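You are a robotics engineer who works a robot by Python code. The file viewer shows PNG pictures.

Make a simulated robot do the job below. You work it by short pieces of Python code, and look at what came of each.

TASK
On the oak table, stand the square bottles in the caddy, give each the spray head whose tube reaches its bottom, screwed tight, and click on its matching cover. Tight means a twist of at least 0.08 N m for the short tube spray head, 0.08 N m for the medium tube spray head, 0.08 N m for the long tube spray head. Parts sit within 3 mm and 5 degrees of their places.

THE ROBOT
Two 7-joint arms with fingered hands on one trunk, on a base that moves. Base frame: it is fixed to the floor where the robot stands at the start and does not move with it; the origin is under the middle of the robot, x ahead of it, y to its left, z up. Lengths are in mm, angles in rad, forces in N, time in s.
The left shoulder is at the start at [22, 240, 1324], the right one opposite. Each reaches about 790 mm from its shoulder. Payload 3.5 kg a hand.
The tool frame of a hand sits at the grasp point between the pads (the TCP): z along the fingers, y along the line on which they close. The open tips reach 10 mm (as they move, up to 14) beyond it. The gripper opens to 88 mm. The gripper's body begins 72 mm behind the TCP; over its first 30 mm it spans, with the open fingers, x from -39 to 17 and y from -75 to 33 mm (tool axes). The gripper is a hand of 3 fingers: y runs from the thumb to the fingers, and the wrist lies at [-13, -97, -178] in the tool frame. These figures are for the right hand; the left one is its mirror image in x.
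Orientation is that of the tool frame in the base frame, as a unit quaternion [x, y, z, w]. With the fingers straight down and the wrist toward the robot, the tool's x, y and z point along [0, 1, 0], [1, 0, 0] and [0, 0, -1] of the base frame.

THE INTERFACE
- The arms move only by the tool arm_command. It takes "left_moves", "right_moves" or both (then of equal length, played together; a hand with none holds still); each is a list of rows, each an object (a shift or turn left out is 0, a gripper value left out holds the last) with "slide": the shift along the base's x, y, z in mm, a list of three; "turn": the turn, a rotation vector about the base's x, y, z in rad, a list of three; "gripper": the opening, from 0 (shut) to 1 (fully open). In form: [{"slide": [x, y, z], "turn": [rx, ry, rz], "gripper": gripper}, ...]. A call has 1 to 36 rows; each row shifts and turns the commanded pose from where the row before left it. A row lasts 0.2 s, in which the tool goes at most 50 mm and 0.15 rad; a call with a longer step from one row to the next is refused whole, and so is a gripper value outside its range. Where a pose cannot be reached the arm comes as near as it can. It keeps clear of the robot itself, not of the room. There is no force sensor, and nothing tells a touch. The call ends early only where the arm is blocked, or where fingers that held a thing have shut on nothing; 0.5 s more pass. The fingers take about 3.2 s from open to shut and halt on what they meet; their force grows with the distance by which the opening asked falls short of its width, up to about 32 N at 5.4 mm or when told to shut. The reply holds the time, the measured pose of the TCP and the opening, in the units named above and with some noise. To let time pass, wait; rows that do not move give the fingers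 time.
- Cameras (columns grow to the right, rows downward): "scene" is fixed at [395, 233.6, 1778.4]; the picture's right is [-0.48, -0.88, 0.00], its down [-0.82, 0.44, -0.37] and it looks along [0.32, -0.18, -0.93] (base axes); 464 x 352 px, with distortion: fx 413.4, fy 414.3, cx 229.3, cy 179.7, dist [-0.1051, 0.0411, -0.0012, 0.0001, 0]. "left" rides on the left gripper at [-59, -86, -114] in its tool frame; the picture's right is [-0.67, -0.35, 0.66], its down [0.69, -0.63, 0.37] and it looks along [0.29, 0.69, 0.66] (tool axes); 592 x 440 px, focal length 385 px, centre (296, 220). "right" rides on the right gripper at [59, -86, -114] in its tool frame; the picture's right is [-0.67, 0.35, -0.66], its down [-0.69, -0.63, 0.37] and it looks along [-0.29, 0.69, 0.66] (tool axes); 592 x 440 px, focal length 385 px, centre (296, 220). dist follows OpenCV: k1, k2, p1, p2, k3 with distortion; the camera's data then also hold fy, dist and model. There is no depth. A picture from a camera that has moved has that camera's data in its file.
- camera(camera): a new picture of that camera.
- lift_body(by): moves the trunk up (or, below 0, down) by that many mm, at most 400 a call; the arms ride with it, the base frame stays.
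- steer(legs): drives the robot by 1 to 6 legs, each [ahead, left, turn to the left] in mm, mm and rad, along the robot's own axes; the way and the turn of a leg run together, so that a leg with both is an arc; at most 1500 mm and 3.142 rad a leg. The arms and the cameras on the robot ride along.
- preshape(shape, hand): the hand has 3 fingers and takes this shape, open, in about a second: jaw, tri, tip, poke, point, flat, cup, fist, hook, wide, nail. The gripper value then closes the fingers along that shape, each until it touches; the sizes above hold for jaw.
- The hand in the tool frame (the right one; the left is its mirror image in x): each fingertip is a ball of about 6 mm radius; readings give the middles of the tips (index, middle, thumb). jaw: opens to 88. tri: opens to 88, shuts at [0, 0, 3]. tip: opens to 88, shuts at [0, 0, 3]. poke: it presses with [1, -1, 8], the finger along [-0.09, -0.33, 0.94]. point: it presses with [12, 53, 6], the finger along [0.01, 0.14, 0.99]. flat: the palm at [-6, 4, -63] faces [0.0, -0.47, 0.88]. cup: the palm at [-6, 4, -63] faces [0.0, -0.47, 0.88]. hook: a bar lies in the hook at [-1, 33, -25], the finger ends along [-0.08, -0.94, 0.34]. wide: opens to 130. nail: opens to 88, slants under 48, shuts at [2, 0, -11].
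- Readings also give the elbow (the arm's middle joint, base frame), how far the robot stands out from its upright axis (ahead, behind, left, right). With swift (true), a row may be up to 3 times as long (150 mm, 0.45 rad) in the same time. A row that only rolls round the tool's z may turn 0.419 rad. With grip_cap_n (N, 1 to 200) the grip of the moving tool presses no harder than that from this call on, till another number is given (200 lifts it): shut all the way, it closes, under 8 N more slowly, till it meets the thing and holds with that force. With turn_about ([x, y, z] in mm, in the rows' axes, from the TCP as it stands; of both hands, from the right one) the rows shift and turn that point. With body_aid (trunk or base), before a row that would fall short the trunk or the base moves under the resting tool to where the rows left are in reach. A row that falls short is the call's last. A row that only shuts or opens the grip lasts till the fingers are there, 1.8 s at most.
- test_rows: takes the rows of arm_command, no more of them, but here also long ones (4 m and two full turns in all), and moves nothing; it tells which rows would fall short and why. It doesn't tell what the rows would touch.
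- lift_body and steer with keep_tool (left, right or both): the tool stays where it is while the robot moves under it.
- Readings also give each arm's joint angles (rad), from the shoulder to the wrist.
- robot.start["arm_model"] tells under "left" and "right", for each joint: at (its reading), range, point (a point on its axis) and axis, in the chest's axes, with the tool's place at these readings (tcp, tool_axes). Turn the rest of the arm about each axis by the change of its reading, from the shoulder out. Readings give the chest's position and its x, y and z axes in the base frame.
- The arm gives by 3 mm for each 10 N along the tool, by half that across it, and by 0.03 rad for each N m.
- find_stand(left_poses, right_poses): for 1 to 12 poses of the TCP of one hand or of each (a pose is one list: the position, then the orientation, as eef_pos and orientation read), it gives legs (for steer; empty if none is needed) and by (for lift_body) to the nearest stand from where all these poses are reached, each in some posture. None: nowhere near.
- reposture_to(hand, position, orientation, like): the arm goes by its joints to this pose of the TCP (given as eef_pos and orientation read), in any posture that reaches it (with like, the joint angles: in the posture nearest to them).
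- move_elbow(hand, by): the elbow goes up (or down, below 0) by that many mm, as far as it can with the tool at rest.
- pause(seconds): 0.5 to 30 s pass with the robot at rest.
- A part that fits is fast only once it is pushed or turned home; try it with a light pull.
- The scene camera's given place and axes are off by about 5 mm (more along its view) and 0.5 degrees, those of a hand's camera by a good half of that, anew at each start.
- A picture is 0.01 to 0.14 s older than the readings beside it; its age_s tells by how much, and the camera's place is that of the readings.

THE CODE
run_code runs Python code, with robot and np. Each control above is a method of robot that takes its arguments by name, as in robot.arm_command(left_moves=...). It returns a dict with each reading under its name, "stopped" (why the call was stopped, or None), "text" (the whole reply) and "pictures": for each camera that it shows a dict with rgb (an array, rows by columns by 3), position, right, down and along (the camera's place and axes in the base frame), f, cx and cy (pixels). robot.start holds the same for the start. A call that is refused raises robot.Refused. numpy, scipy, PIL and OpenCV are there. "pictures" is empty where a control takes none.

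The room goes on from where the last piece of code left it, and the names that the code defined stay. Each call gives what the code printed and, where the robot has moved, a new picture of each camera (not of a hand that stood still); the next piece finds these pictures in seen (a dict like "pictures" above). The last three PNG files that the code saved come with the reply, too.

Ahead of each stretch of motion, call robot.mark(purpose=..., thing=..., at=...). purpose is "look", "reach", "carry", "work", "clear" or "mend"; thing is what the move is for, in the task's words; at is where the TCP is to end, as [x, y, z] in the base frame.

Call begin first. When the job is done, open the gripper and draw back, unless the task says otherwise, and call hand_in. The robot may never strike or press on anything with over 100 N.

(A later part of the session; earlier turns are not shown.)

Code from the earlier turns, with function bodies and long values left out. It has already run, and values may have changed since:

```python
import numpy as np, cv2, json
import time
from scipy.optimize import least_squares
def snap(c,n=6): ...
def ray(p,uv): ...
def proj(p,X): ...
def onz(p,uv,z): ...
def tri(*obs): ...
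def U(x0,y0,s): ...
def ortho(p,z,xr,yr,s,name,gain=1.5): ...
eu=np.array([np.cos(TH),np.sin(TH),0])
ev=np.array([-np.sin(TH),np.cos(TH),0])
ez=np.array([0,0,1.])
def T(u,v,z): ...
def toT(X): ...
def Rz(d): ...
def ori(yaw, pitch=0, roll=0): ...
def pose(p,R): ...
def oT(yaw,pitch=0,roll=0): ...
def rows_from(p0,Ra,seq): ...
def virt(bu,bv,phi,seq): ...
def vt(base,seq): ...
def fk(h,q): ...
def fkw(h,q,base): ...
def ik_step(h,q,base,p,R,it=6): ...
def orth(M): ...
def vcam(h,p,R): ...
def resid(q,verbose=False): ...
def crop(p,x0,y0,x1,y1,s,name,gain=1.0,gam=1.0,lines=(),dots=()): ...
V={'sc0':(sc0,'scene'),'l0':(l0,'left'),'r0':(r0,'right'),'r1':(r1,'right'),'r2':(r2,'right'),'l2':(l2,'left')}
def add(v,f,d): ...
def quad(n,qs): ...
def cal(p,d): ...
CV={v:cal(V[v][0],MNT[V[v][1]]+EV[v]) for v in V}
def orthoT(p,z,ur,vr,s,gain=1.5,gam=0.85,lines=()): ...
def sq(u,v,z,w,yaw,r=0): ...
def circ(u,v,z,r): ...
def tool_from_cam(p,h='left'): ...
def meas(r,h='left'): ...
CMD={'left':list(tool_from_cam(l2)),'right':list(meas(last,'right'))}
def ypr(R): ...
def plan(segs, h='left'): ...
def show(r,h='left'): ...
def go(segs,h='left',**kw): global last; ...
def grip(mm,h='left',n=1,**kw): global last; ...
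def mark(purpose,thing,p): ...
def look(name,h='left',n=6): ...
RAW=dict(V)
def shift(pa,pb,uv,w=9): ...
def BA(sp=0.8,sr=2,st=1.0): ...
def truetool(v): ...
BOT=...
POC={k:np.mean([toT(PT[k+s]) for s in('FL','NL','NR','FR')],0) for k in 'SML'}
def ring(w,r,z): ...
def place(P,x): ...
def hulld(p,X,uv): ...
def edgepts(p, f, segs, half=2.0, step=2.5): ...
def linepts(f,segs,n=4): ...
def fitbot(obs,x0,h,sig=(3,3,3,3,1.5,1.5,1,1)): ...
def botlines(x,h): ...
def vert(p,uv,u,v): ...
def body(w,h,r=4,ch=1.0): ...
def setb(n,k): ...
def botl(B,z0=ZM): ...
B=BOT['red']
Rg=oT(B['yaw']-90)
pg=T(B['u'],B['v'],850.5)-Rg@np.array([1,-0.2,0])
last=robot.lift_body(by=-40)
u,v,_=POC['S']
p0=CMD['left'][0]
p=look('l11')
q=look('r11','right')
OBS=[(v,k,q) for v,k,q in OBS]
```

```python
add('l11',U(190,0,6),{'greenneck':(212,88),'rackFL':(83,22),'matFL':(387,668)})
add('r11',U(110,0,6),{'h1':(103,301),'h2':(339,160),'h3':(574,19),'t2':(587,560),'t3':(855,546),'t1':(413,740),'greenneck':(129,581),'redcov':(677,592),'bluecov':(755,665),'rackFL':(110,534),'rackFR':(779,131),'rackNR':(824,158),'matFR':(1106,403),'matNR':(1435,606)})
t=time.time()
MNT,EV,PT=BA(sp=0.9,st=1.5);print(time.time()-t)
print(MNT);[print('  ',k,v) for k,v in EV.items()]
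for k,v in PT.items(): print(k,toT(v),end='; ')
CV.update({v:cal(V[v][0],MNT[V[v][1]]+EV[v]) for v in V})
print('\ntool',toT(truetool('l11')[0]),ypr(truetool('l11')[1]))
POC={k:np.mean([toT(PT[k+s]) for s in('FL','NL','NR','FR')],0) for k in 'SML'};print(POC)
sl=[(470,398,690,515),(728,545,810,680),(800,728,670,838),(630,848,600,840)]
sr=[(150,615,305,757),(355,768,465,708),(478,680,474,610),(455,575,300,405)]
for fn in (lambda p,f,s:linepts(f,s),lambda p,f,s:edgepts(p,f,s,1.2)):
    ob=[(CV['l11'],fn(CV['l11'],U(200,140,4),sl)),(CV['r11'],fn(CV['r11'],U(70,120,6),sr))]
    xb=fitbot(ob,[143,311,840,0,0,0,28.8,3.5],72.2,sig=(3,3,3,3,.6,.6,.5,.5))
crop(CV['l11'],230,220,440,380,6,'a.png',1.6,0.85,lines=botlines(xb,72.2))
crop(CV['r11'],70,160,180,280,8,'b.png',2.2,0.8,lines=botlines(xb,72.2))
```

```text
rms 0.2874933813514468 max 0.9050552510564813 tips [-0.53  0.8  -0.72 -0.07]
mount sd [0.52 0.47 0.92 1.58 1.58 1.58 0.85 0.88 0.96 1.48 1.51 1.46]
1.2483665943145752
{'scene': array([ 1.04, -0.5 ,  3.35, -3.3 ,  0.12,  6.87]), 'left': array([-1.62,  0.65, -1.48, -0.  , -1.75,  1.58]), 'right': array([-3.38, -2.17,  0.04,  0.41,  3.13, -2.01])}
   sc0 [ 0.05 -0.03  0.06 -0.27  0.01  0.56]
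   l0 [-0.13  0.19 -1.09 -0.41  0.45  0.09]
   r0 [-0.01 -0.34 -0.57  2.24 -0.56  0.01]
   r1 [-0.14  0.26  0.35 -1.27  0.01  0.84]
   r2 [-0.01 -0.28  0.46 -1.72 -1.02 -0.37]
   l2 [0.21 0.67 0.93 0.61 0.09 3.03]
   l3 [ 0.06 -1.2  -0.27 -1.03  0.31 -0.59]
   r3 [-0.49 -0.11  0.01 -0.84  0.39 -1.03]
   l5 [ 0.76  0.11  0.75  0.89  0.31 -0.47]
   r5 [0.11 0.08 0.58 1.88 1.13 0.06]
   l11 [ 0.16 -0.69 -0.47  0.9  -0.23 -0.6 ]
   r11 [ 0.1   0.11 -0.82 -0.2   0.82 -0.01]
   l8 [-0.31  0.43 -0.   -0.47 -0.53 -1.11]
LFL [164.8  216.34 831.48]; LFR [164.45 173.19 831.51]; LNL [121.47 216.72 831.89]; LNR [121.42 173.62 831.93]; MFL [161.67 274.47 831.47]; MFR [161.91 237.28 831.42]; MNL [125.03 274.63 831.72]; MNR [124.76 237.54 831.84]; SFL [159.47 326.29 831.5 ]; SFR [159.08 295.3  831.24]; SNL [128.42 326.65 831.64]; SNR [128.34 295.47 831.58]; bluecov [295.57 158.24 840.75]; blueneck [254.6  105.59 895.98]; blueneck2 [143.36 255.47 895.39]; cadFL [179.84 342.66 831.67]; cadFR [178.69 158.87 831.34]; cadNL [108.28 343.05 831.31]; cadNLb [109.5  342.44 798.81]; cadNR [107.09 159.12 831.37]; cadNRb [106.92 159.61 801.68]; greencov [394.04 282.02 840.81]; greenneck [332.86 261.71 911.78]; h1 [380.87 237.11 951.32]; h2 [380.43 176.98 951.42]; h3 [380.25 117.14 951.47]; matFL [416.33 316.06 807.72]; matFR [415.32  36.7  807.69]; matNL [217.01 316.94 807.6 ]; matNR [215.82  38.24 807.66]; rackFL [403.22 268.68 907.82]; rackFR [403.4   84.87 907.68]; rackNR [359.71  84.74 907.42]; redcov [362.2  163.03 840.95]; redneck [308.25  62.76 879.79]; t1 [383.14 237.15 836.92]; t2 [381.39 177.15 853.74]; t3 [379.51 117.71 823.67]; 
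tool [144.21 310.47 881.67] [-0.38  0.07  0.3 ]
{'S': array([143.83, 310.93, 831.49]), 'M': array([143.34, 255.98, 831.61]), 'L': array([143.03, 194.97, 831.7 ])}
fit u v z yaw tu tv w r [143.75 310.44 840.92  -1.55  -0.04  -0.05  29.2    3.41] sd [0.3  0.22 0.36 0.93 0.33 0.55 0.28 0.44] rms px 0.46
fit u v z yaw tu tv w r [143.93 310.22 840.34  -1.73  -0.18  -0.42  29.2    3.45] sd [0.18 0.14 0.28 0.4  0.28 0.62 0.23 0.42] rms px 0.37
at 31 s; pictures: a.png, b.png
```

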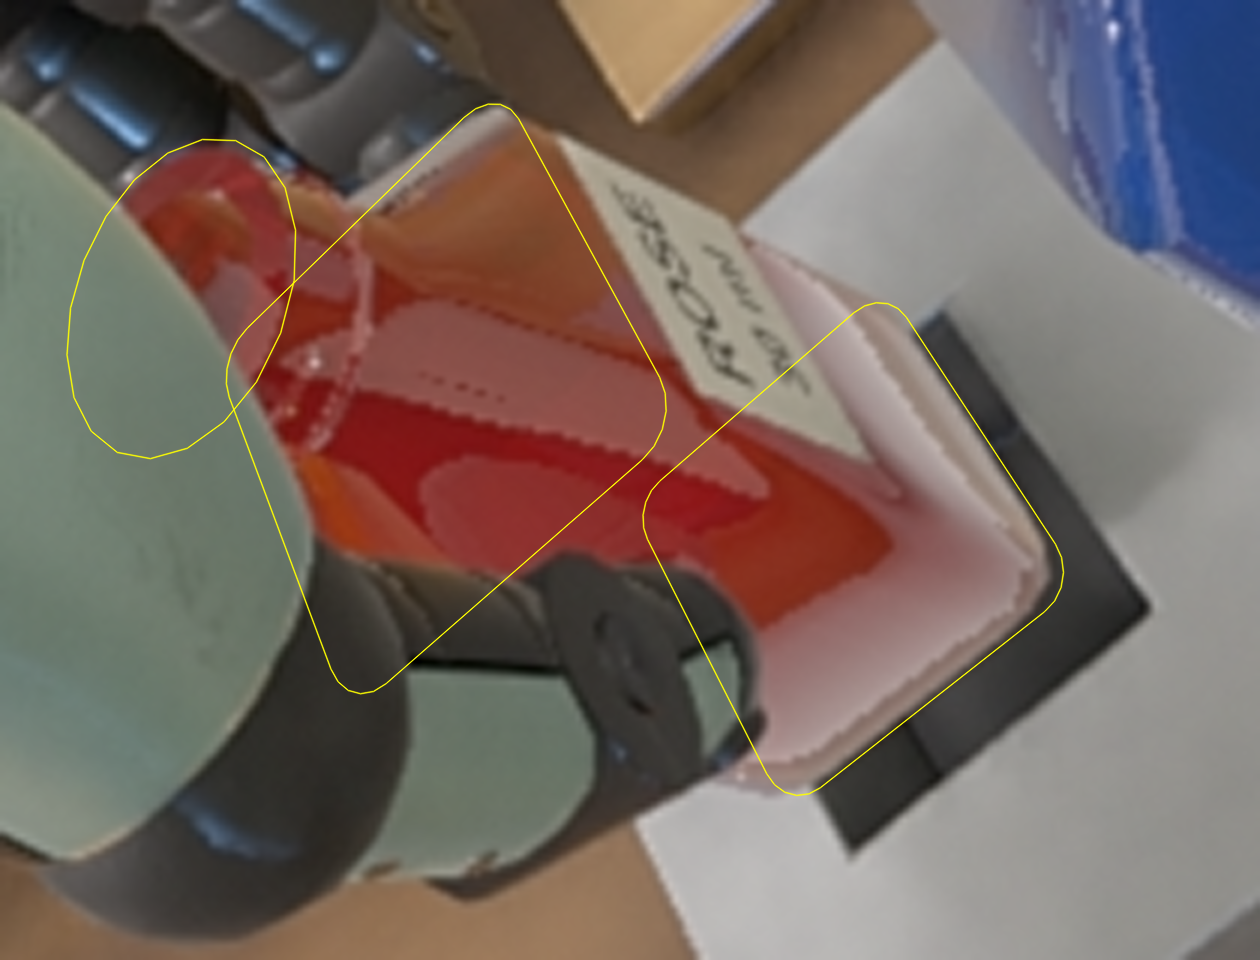

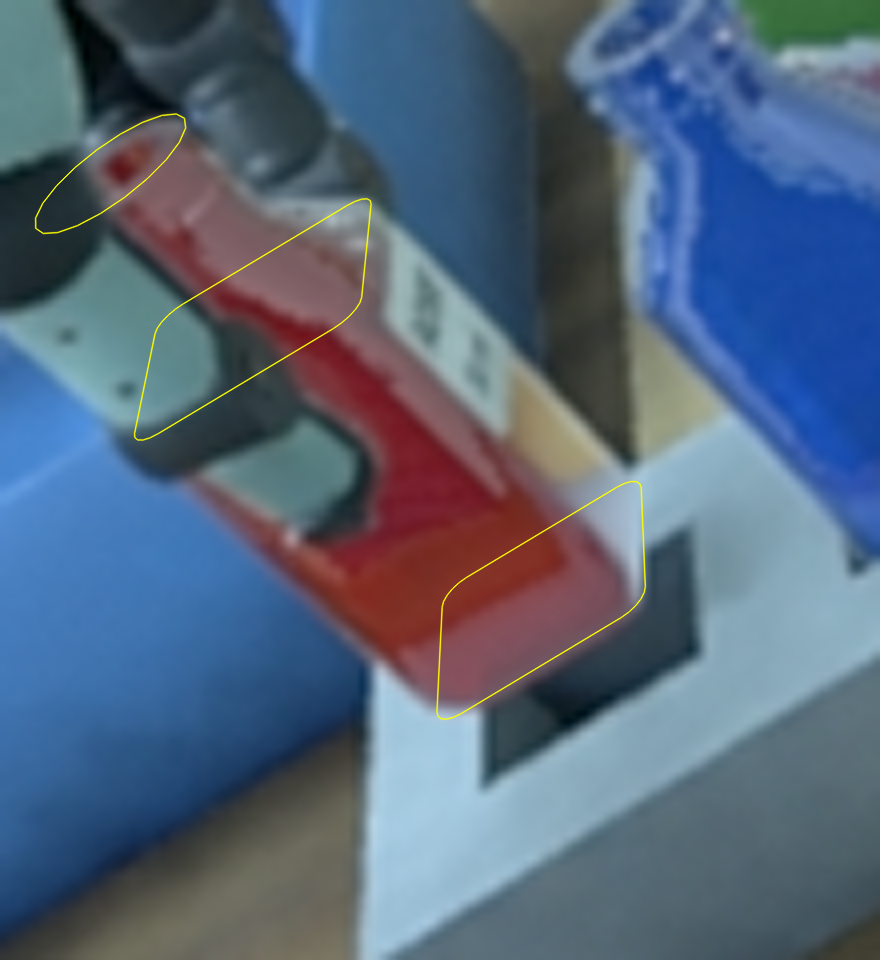

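```python
CMD['left']=list(truetool('l11'))
go([dict(p=CMD['left'][0]+0.6*ev-12.5*ez,R=Rz(1.2)@CMD['left'][1],n=4)])
p=look('l12');q=look('r12','right')
F=[(345,265),(352,280),(338,255)]
print('shift in hand px',shift(CV['l11'],p,F,7)-F)
crop(p,260,200,480,400,5,'a.png',1.6,0.85)
crop(q,70,160,200,290,7,'b.png',2.2,0.8)
```

```text
t 31.9 stopped None | T [143.59 311.96 869.5 ] ypr [0.94 0.04 0.16] | cmd [144.21 311.07 869.17] [0.82 0.07 0.3 ] | w 24.8
  tips [[-5.6, 16.6, 2.9], [9.1, 18.2, 2.3], [-0.8, -20.0, 2.6]] q [-0.176, 0.335, -0.148, 2.117, 0.34, -1.953, 1.775] elbow [-59.84 584.98 998.1 ] chest [162.5, 115.7, 1280.8]
shift in hand px [[ -6.56 -11.71]
 [  0.     0.05]
 [ -0.39  -0.85]]
at 32 s; pictures: scene, left, a.png, b.png
```

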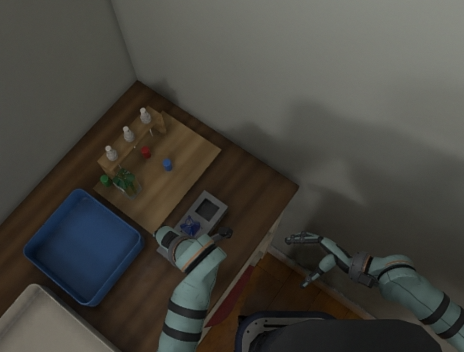

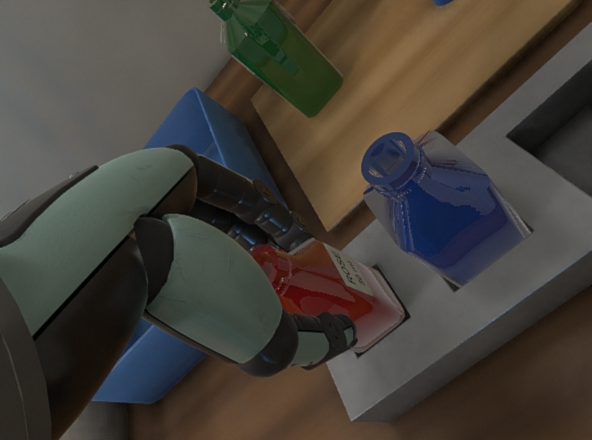

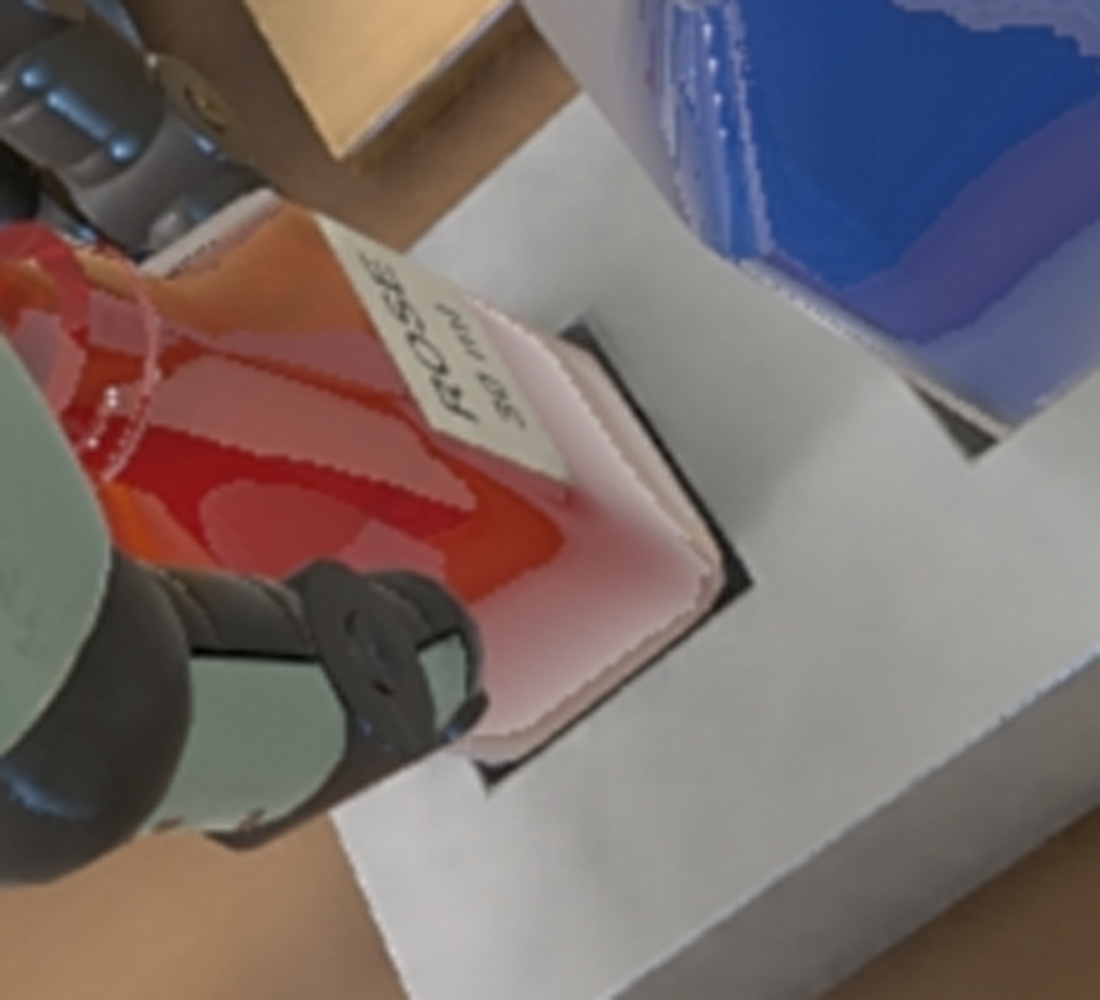

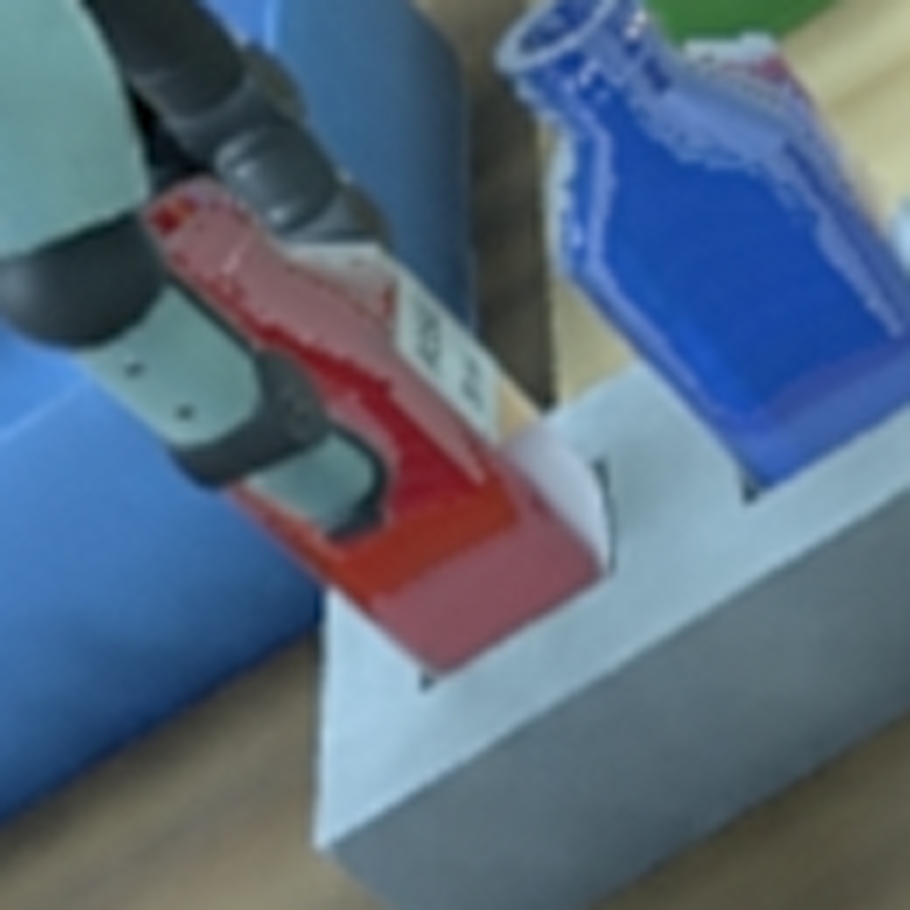

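```python
go([dict(p=CMD['left'][0]-0.2*ev-21*ez,n=5)])
p=look('l13',n=3)
F=[(352,280),(347,272)];sh=shift(CV['l12'],p,F,5)-F;print('shift in hand px',sh)
assert abs(toT(last['left_eef_pos'])[2]-849)<2 and np.abs(sh[0]).max()<4
setb('green','greenneck');B=BOT['green'];B['w']=41;B['h']=104.1
p0=CMD['left'][0]
mark('clear','red square bottle',p0+[0,0,90])
grip(44)
Rg=oT(-89,0,10)
mark('reach','green square bottle',T(B['u'],B['v'],876))
go([dict(p=p0+[0,0,88],n=7,g=60),dict(p=T(B['u']-4,B['v'],p0[2]+88),R=Rg,n=17,ov=4)])
p=look('l14');q=look('r14','right')
crop(p,120,120,520,440,3.5,'a.png',1.8,0.85,lines=botl(B),dots=[np.array(list(PT.values()))])
crop(q,60,0,260,170,6,'b.png',2.2,0.8,lines=botl(B),dots=[np.array(list(PT.values()))])
print(toT(tool_from_cam(RAW['l14'][0])[0]))
```

```text
t 33.3 stopped None | T [143.32 310.21 849.1 ] ypr [0.94 0.19 0.12] | cmd [144.21 310.87 848.17] [0.82 0.07 0.3 ] | w 24.9
  tips [[-5.6, 16.6, 2.9], [9.1, 18.2, 2.3], [0.1, -19.6, 2.5]] q [-0.183, 0.351, -0.178, 2.056, 0.295, -1.871, 1.787] elbow [-58.89 588.4  997.3 ] chest [162.3, 115.6, 1280.9]
shift in hand px [[ 0.62 -2.43]
 [ 0.51 -2.3 ]]
t 34.6 stopped None | T [144.66 312.12 849.9 ] ypr [0.94 0.29 0.18] | cmd [144.21 310.87 848.17] [0.82 0.07 0.3 ] | w 43.3
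  tips [[-4.7, 27.7, 2.7], [9.3, 28.0, 2.9], [0.6, -29.0, 2.1]] q [-0.182, 0.351, -0.178, 2.053, 0.295, -1.869, 1.785] elbow [-58.37 591.15 997.4 ] chest [162.5, 115.7, 1280.8]
t 39.0 stopped None | T [329.58 261.54 936.1 ] ypr [-88.59   0.39   9.57] | cmd [328.86 261.71 936.17] [-89.  -0.  10.] | w 57.5
  tips [[-5.6, 36.0, 3.2], [8.5, 36.0, 2.8], [0.8, -36.1, 2.2]] q [0.197, 1.045, -0.143, 1.47, 1.597, -1.084, -0.393] elbow [ 130.85  586.87 1134.4 ] chest [163.6, 116.1, 1280.5]
[328.77 261.29 937.62]
at 39 s; pictures: scene, left, a.png, b.png
```

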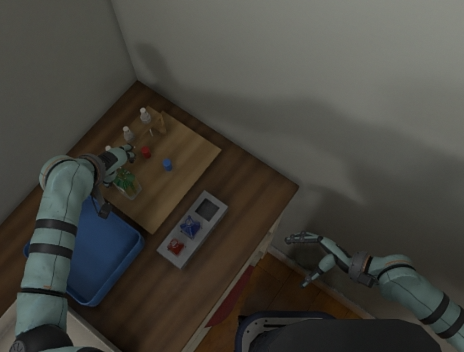

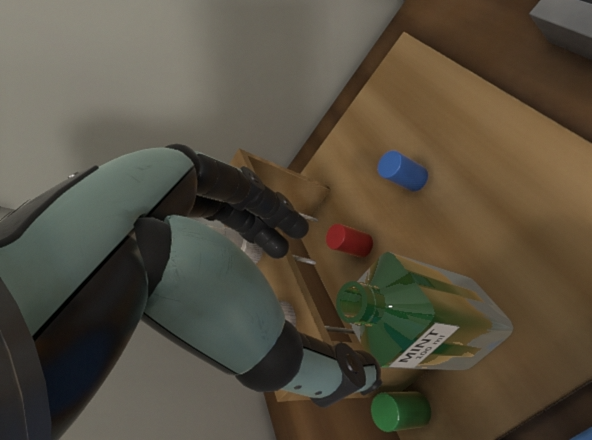

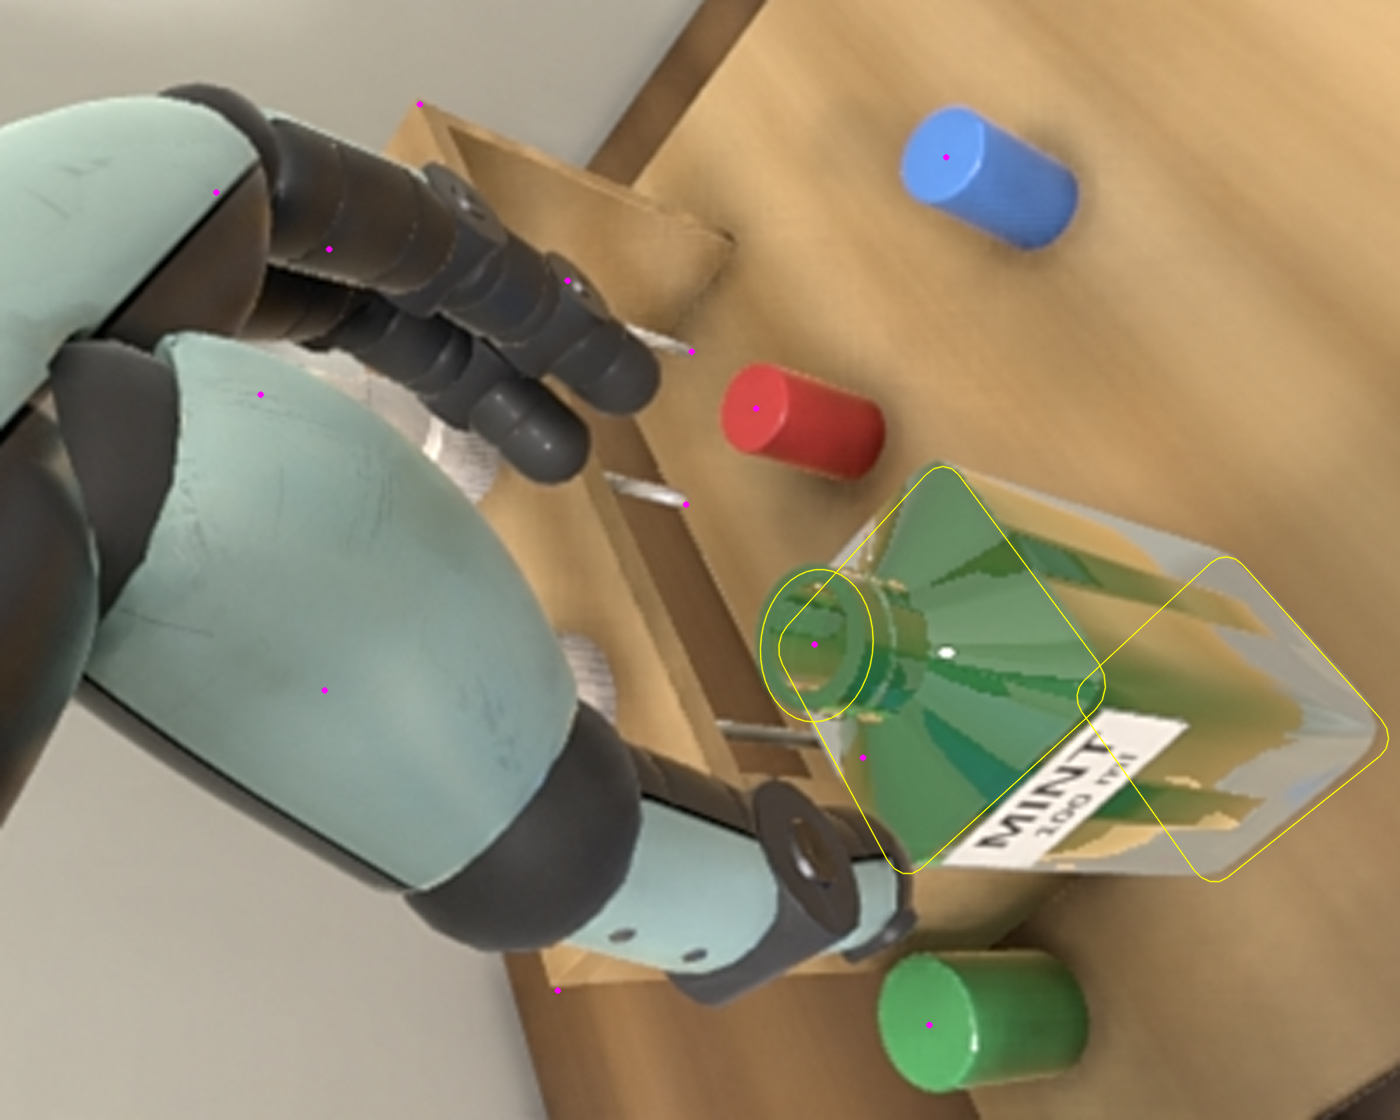

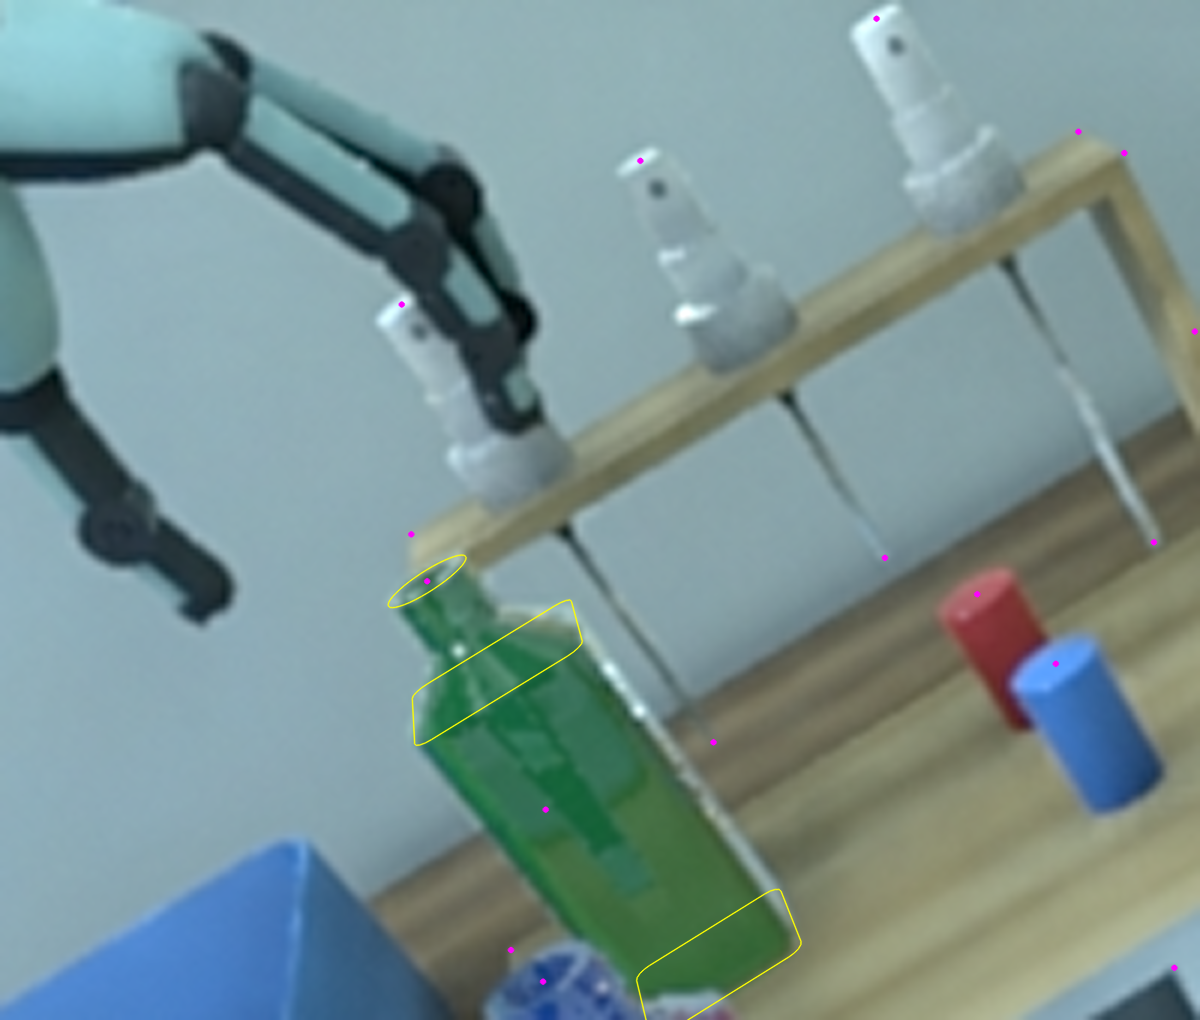

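```python
V['l14']=RAW['l14']
add('l14',U(120,120,3.5),{'bluecov':(944,156),'redcov':(754,408),'greencov':(926,1021),'greenneck':(812,638),'rackNR':(418,101),'rackFL':(550,987),'t2':(686,501),'t3':(693,350)})
MNT,EV,PT=BA(sp=0.9,st=1.5)
CV.update({v:cal(V[v][0],MNT[V[v][1]]+EV[v]) for v in V})
POC={k:np.mean([toT(PT[k+s]) for s in('FL','NL','NR','FR')],0) for k in 'SML'};print(POC,MNT['left'],EV['l14'])
setb('green','greenneck');ZM=toT(PT['matFL'])[2];print(B,ZM)
sl=[(965,466,1220,553),(1250,572,1375,712),(1372,762,1235,868),(1190,876,950,868)]
xb=fitbot([(CV['l14'],linepts(U(120,120,3.5),sl))],[B['u'],B['v'],ZM,1,0,0,41,4],102,sig=(3,3,.1,4,.05,.05,1,.5))
assert abs(xb[3]-1)<3 and np.hypot(xb[0]-B['u'],xb[1]-B['v'])<1.5
B['yaw']=xb[3]
CMD['left']=list(truetool('l14'))
Rg=oT(B['yaw']-90,0,10);pg=T(B['u']-1.4,B['v'],876)
go([dict(p=pg,R=Rg,n=7,g=54)])
grip(0,grip_cap_n=20)
assert 33<last['left_gripper_width']<43
look('l15',n=3)
u,v,_=POC['L'];p0=CMD['left'][0]
mark('carry','green square bottle',T(u,v-1.4,876))
go([dict(p=p0+[0,0,48]-8*eu,n=5),dict(p=T(u+80,v-1.4,p0[2]+48),R=oT(-0.3,0,10),n=17,ov=3),dict(p=T(u,v-1.4,p0[2]+48),n=9,ov=6),dict(p=T(u,v-1.4,909),n=3,ov=2)])
p=look('l16');q=look('r16','right')
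crop(p,200,140,592,440,4,'a.png',1.6,0.85)
crop(q,90,70,310,290,6,'b.png',2.2,0.8)
```

```text
rms 0.2872433335180087 max 1.0189295929863675 tips [-0.62  0.89 -0.78  0.  ]
mount sd [0.49 0.46 0.85 1.53 1.42 1.53 0.84 0.87 0.94 1.45 1.49 1.44]
{'S': array([143.76, 310.83, 831.72]), 'M': array([143.27, 255.91, 831.84]), 'L': array([142.96, 194.92, 831.93])} [-1.41  0.65 -1.65  0.24 -2.65  1.43] [ 0.51  0.29  0.1  -0.01 -1.26 -1.4 ]
{'u': np.float64(332.20344890096425), 'v': np.float64(261.6024941363074), 'w': 41, 'yaw': 1, 'h': 104.1} 808.085466726303
fit u v z yaw tu tv w r [331.2  262.83 808.08   0.37   0.02  -0.03  40.2    4.1 ] sd [0.24 0.24 0.1  0.48 0.06 0.06 0.39 0.5 ] rms px 0.34
Traceback (most recent call last):
  File "code36", line 10, in <module>
    assert abs(xb[3]-1)<3 and np.hypot(xb[0]-B['u'],xb[1]-B['v'])<1.5
           ^^^^^^^^^^^^^^^^^^^^^^^^^^^^^^^^^^^^^^^^^^^^^^^^^^^^^^^^^^
AssertionError
at 39 s; pictures: none, as the robot has not moved
```

```python
B.update(u=332.0,v=261.9,yaw=0.5)
CMD['left']=list(truetool('l14'))
Rg=oT(B['yaw']-90,0,10);pg=T(B['u']-1.4,B['v'],876)
go([dict(p=pg,R=Rg,n=7,g=54)])
grip(0,grip_cap_n=20)
assert 33<last['left_gripper_width']<43
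look('l15',n=3)
u,v,_=POC['L'];p0=CMD['left'][0]
mark('carry','green square bottle',T(u,v-1.4,876))
go([dict(p=p0+[0,0,48]-8*eu,n=5),dict(p=T(u+80,v-1.4,p0[2]+48),R=oT(-0.3,0,10),n=17,ov=3),dict(p=T(u,v-1.4,p0[2]+48),n=9,ov=6),dict(p=T(u,v-1.4,909),n=3,ov=2)])
p=look('l16');q=look('r16','right')
crop(p,200,140,592,440,4,'a.png',1.6,0.85)
crop(q,90,70,310,290,6,'b.png',2.2,0.8)
```

```text
t 40.6 stopped None | T [331.55 263.37 875.2 ] ypr [-89.55  -0.13  10.27] | cmd [330.6 261.9 876. ] [-89.5  -0.   10. ] | w 53.0
  tips [[-5.0, 33.2, 3.1], [9.2, 33.8, 2.5], [0.3, -33.6, 2.1]] q [0.209, 0.932, -0.178, 1.314, 1.553, -0.998, -0.579] elbow [ 120.74  568.98 1104.1 ] chest [163.6, 116.1, 1280.5]
t 42.1 stopped None | T [331.73 263.51 875.4 ] ypr [-89.57  -0.24  10.29] | cmd [330.6 261.9 876. ] [-89.5  -0.   10. ] | w 34.9
  tips [[-4.3, 24.2, 3.2], [9.0, 23.8, 3.4], [0.3, -25.1, 2.2]] q [0.209, 0.932, -0.178, 1.316, 1.552, -0.998, -0.578] elbow [ 120.74  568.98 1104.1 ] chest [163.6, 116.1, 1280.5]
t 47.1 stopped None | T [143.12 193.27 908.6 ] ypr [-0.31 -0.3  10.29] | cmd [142.96 193.52 909.  ] [-0.3  0.  10. ] | w 34.1
  tips [[-4.3, 24.2, 3.2], [9.5, 23.0, 3.6], [0.3, -25.1, 2.2]] q [0.255, 0.129, -0.194, 1.813, 0.38, -2.37, 1.85] elbow [-36.43 436.32 996.9 ] chest [162.7, 113.9, 1282.0]
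at 47 s; pictures: scene, left, a.png, b.png
```

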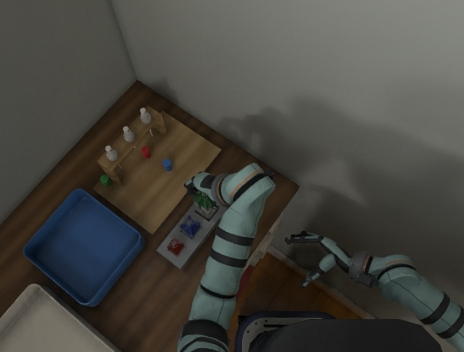

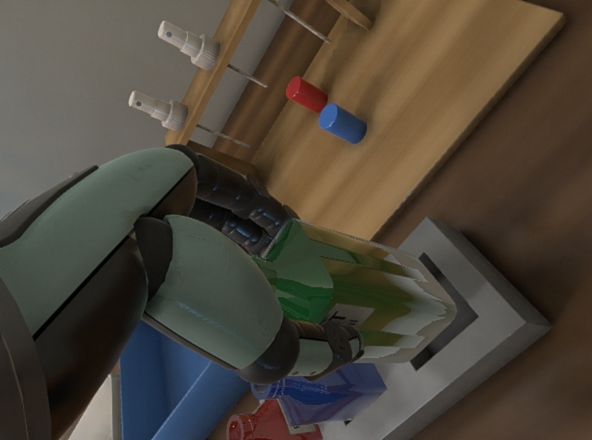

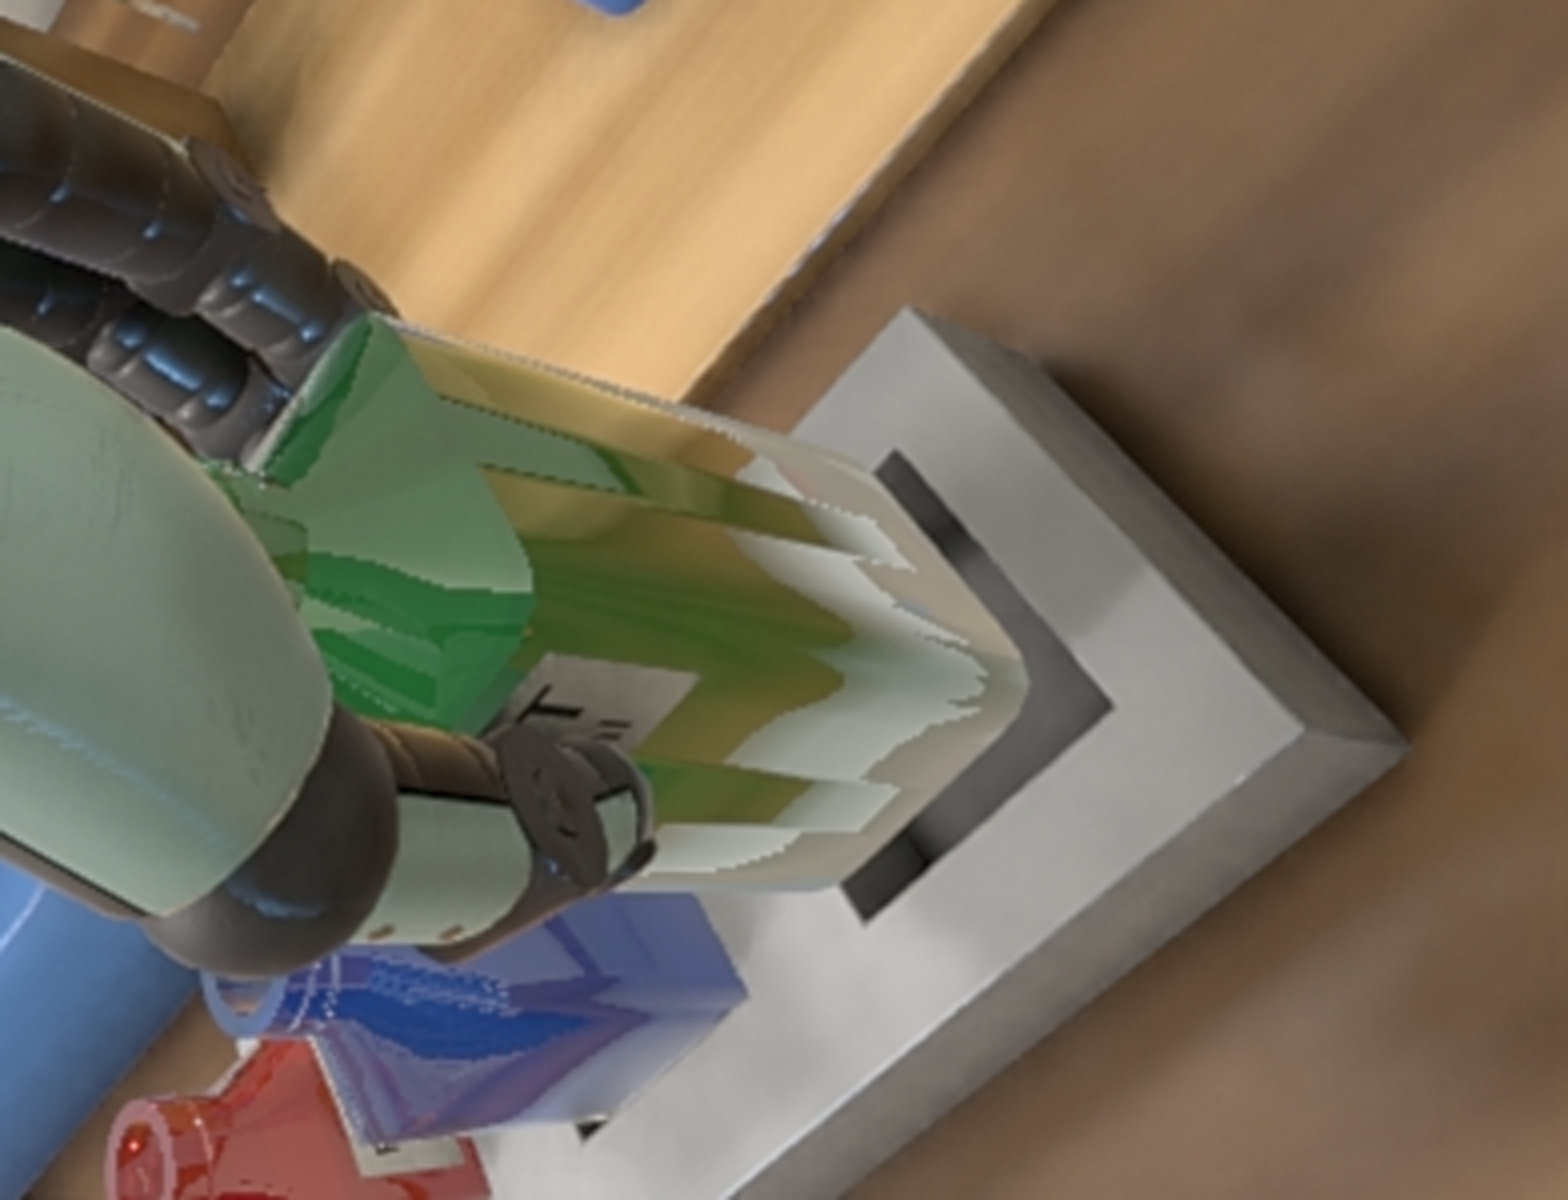

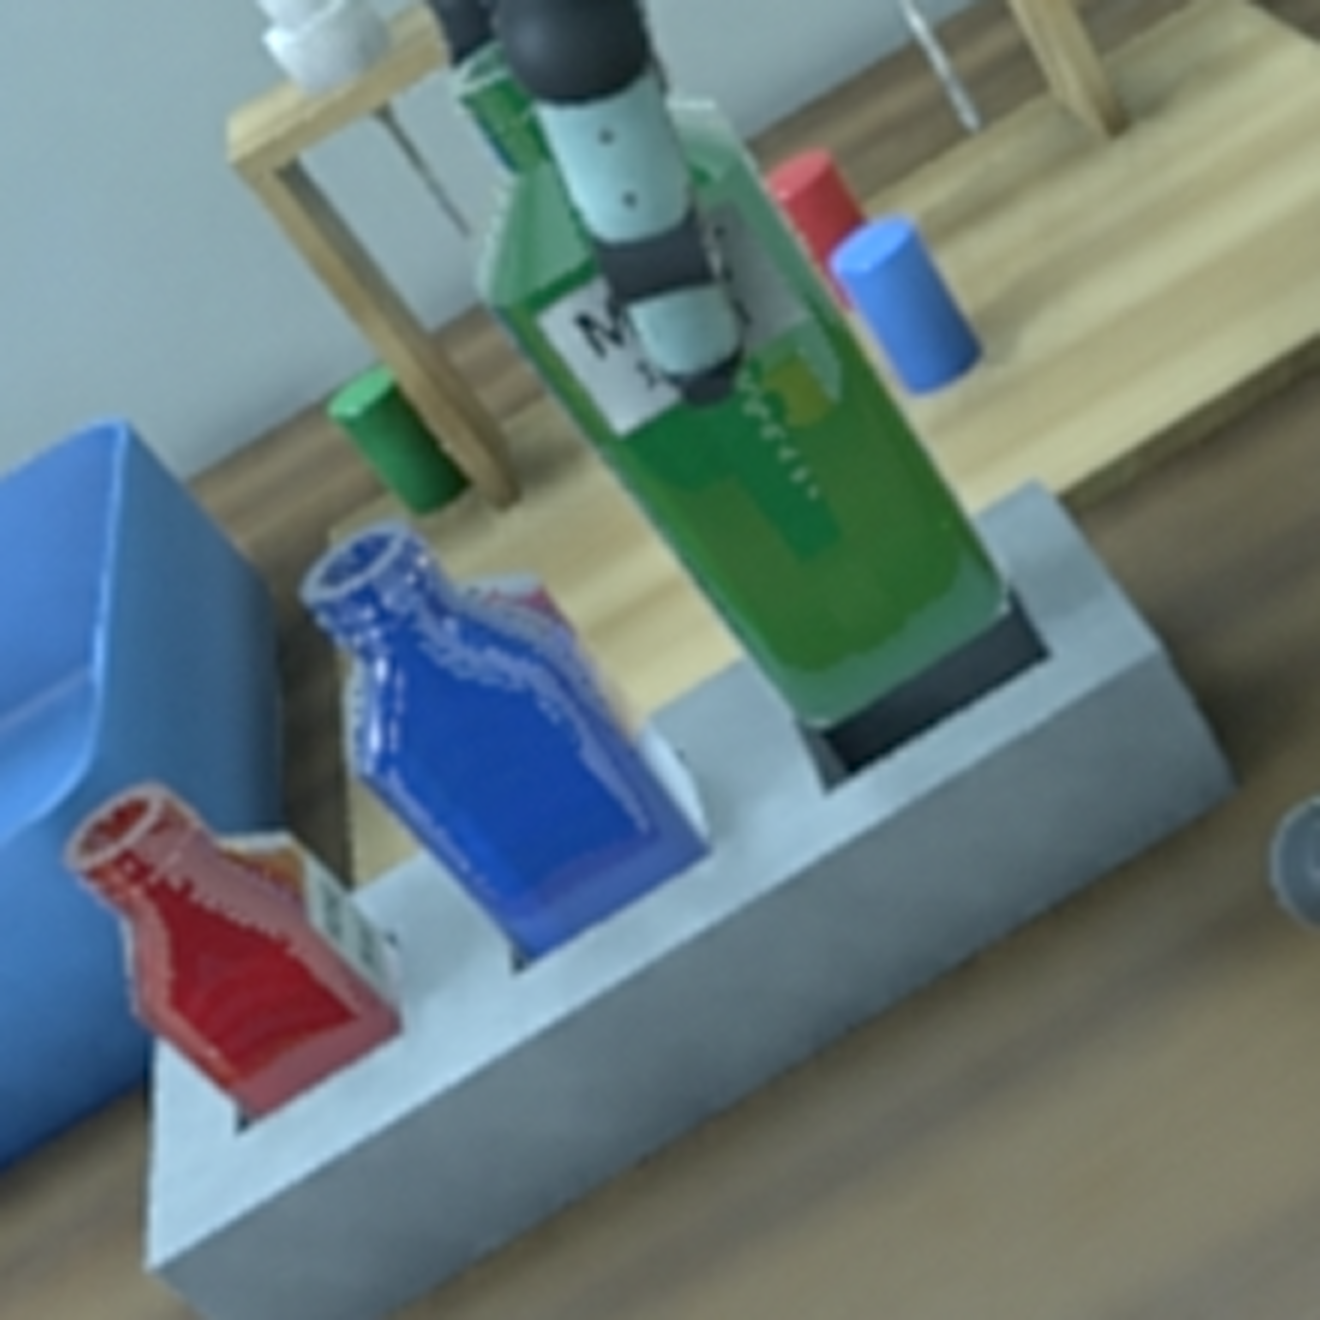

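```python
def loc(name,obs,sp=0.9,sr=2):
    p,h=RAW[name];X=np.array([PT[k] for k,_ in obs]);uv=np.array([q for _,q in obs])
    f=lambda e:np.r_[((proj(cal(p,MNT[h]+e),X)-uv)/0.4).ravel(),e/np.r_[[sp]*3,[sr]*3]]
    r=least_squares(f,np.zeros(6),loss='soft_l1');EV[name]=r.x;CV[name]=cal(p,MNT[h]+r.x)
    print(name,'loc',r.x,'rms',round(r.fun[:-6].std()*.4,2));return CV[name]
def truetool(v): return tool_from_cam(cal(RAW[v][0],EV.get(v,np.zeros(6))))
def pick(f,d): return [(k,f(*q)) for k,q in d.items()]
ol=pick(U(200,140,4),{'LNL':(866,927),'LNR':(1114,706),'LFR':(895,448),'cadFR':(908,305),'cadNR':(1305,728),'MNL':(585,1144),'MNR':(750,995),'cadNRb':(1412,747)})
orr=pick(U(90,70,6),{'cadNL':(148,1268),'cadNR':(1166,648),'cadFR':(1036,478),'SNL':(238,1134),'SNR':(405,1030),'MNL':(515,974),'MNR':(713,850),'LNL':(828,794),'LNR':(1053,654),'bluecov':(875,246),'redcov':(798,171),'greencov':(362,393),'rackFL':(227,115),'blueneck2':(360,562)})
loc('l16',ol);loc('r16',orr)
print('tool',toT(truetool('l16')[0]),ypr(truetool('l16')[1]))
sl=[(400,320,850,460),(885,483,1015,648),(1008,725,850,872),(810,888,640,891)]
sr=[(500,315,790,705),(840,720,990,625),(1000,565,775,195)]
for fn in (lambda p,f,s:linepts(f,s),lambda p,f,s:edgepts(p,f,s,1.2)):
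    ob=[(CV['l16'],fn(CV['l16'],U(200,140,4),sl)),(CV['r16'],fn(CV['r16'],U(90,70,6),sr))]
    xb=fitbot(ob,[143,195,840,0,0,0,41,4],102,sig=(3,3,3,3,.8,.8,.5,.5))
print(POC['L'])
crop(CV['l16'],230,200,480,390,5,'a.png',1.6,0.85,lines=botlines(xb,102))
crop(CV['r16'],150,65,280,215,7,'b.png',2.2,0.8,lines=botlines(xb,102))
crop(CV['l16'],115,0,385,175,5.5,'c.png',1.6,0.85,dots=[np.array(list(PT.values()))])
```

```text
l16 loc [ 0.95 -0.73 -0.55  0.33  0.35  1.96] rms 0.44
r16 loc [-0.32  0.15 -1.04 -0.22  0.19 -1.21] rms 0.35
tool [142.81 193.21 908.4 ] [-0.49 -0.23 10.16]
fit u v z yaw tu tv w r [143.39 194.18 841.32   0.19  -0.18  -0.98  40.5    4.23] sd [0.21 0.22 0.28 0.44 0.23 0.39 0.25 0.41] rms px 0.41
fit u v z yaw tu tv w r [143.28 194.3  840.89   0.29  -0.36  -0.41  40.56   4.03] sd [0.1  0.09 0.16 0.23 0.12 0.22 0.13 0.23] rms px 0.35
[142.96 194.92 831.93]
at 47 s; pictures: a.png, b.png, c.png
```

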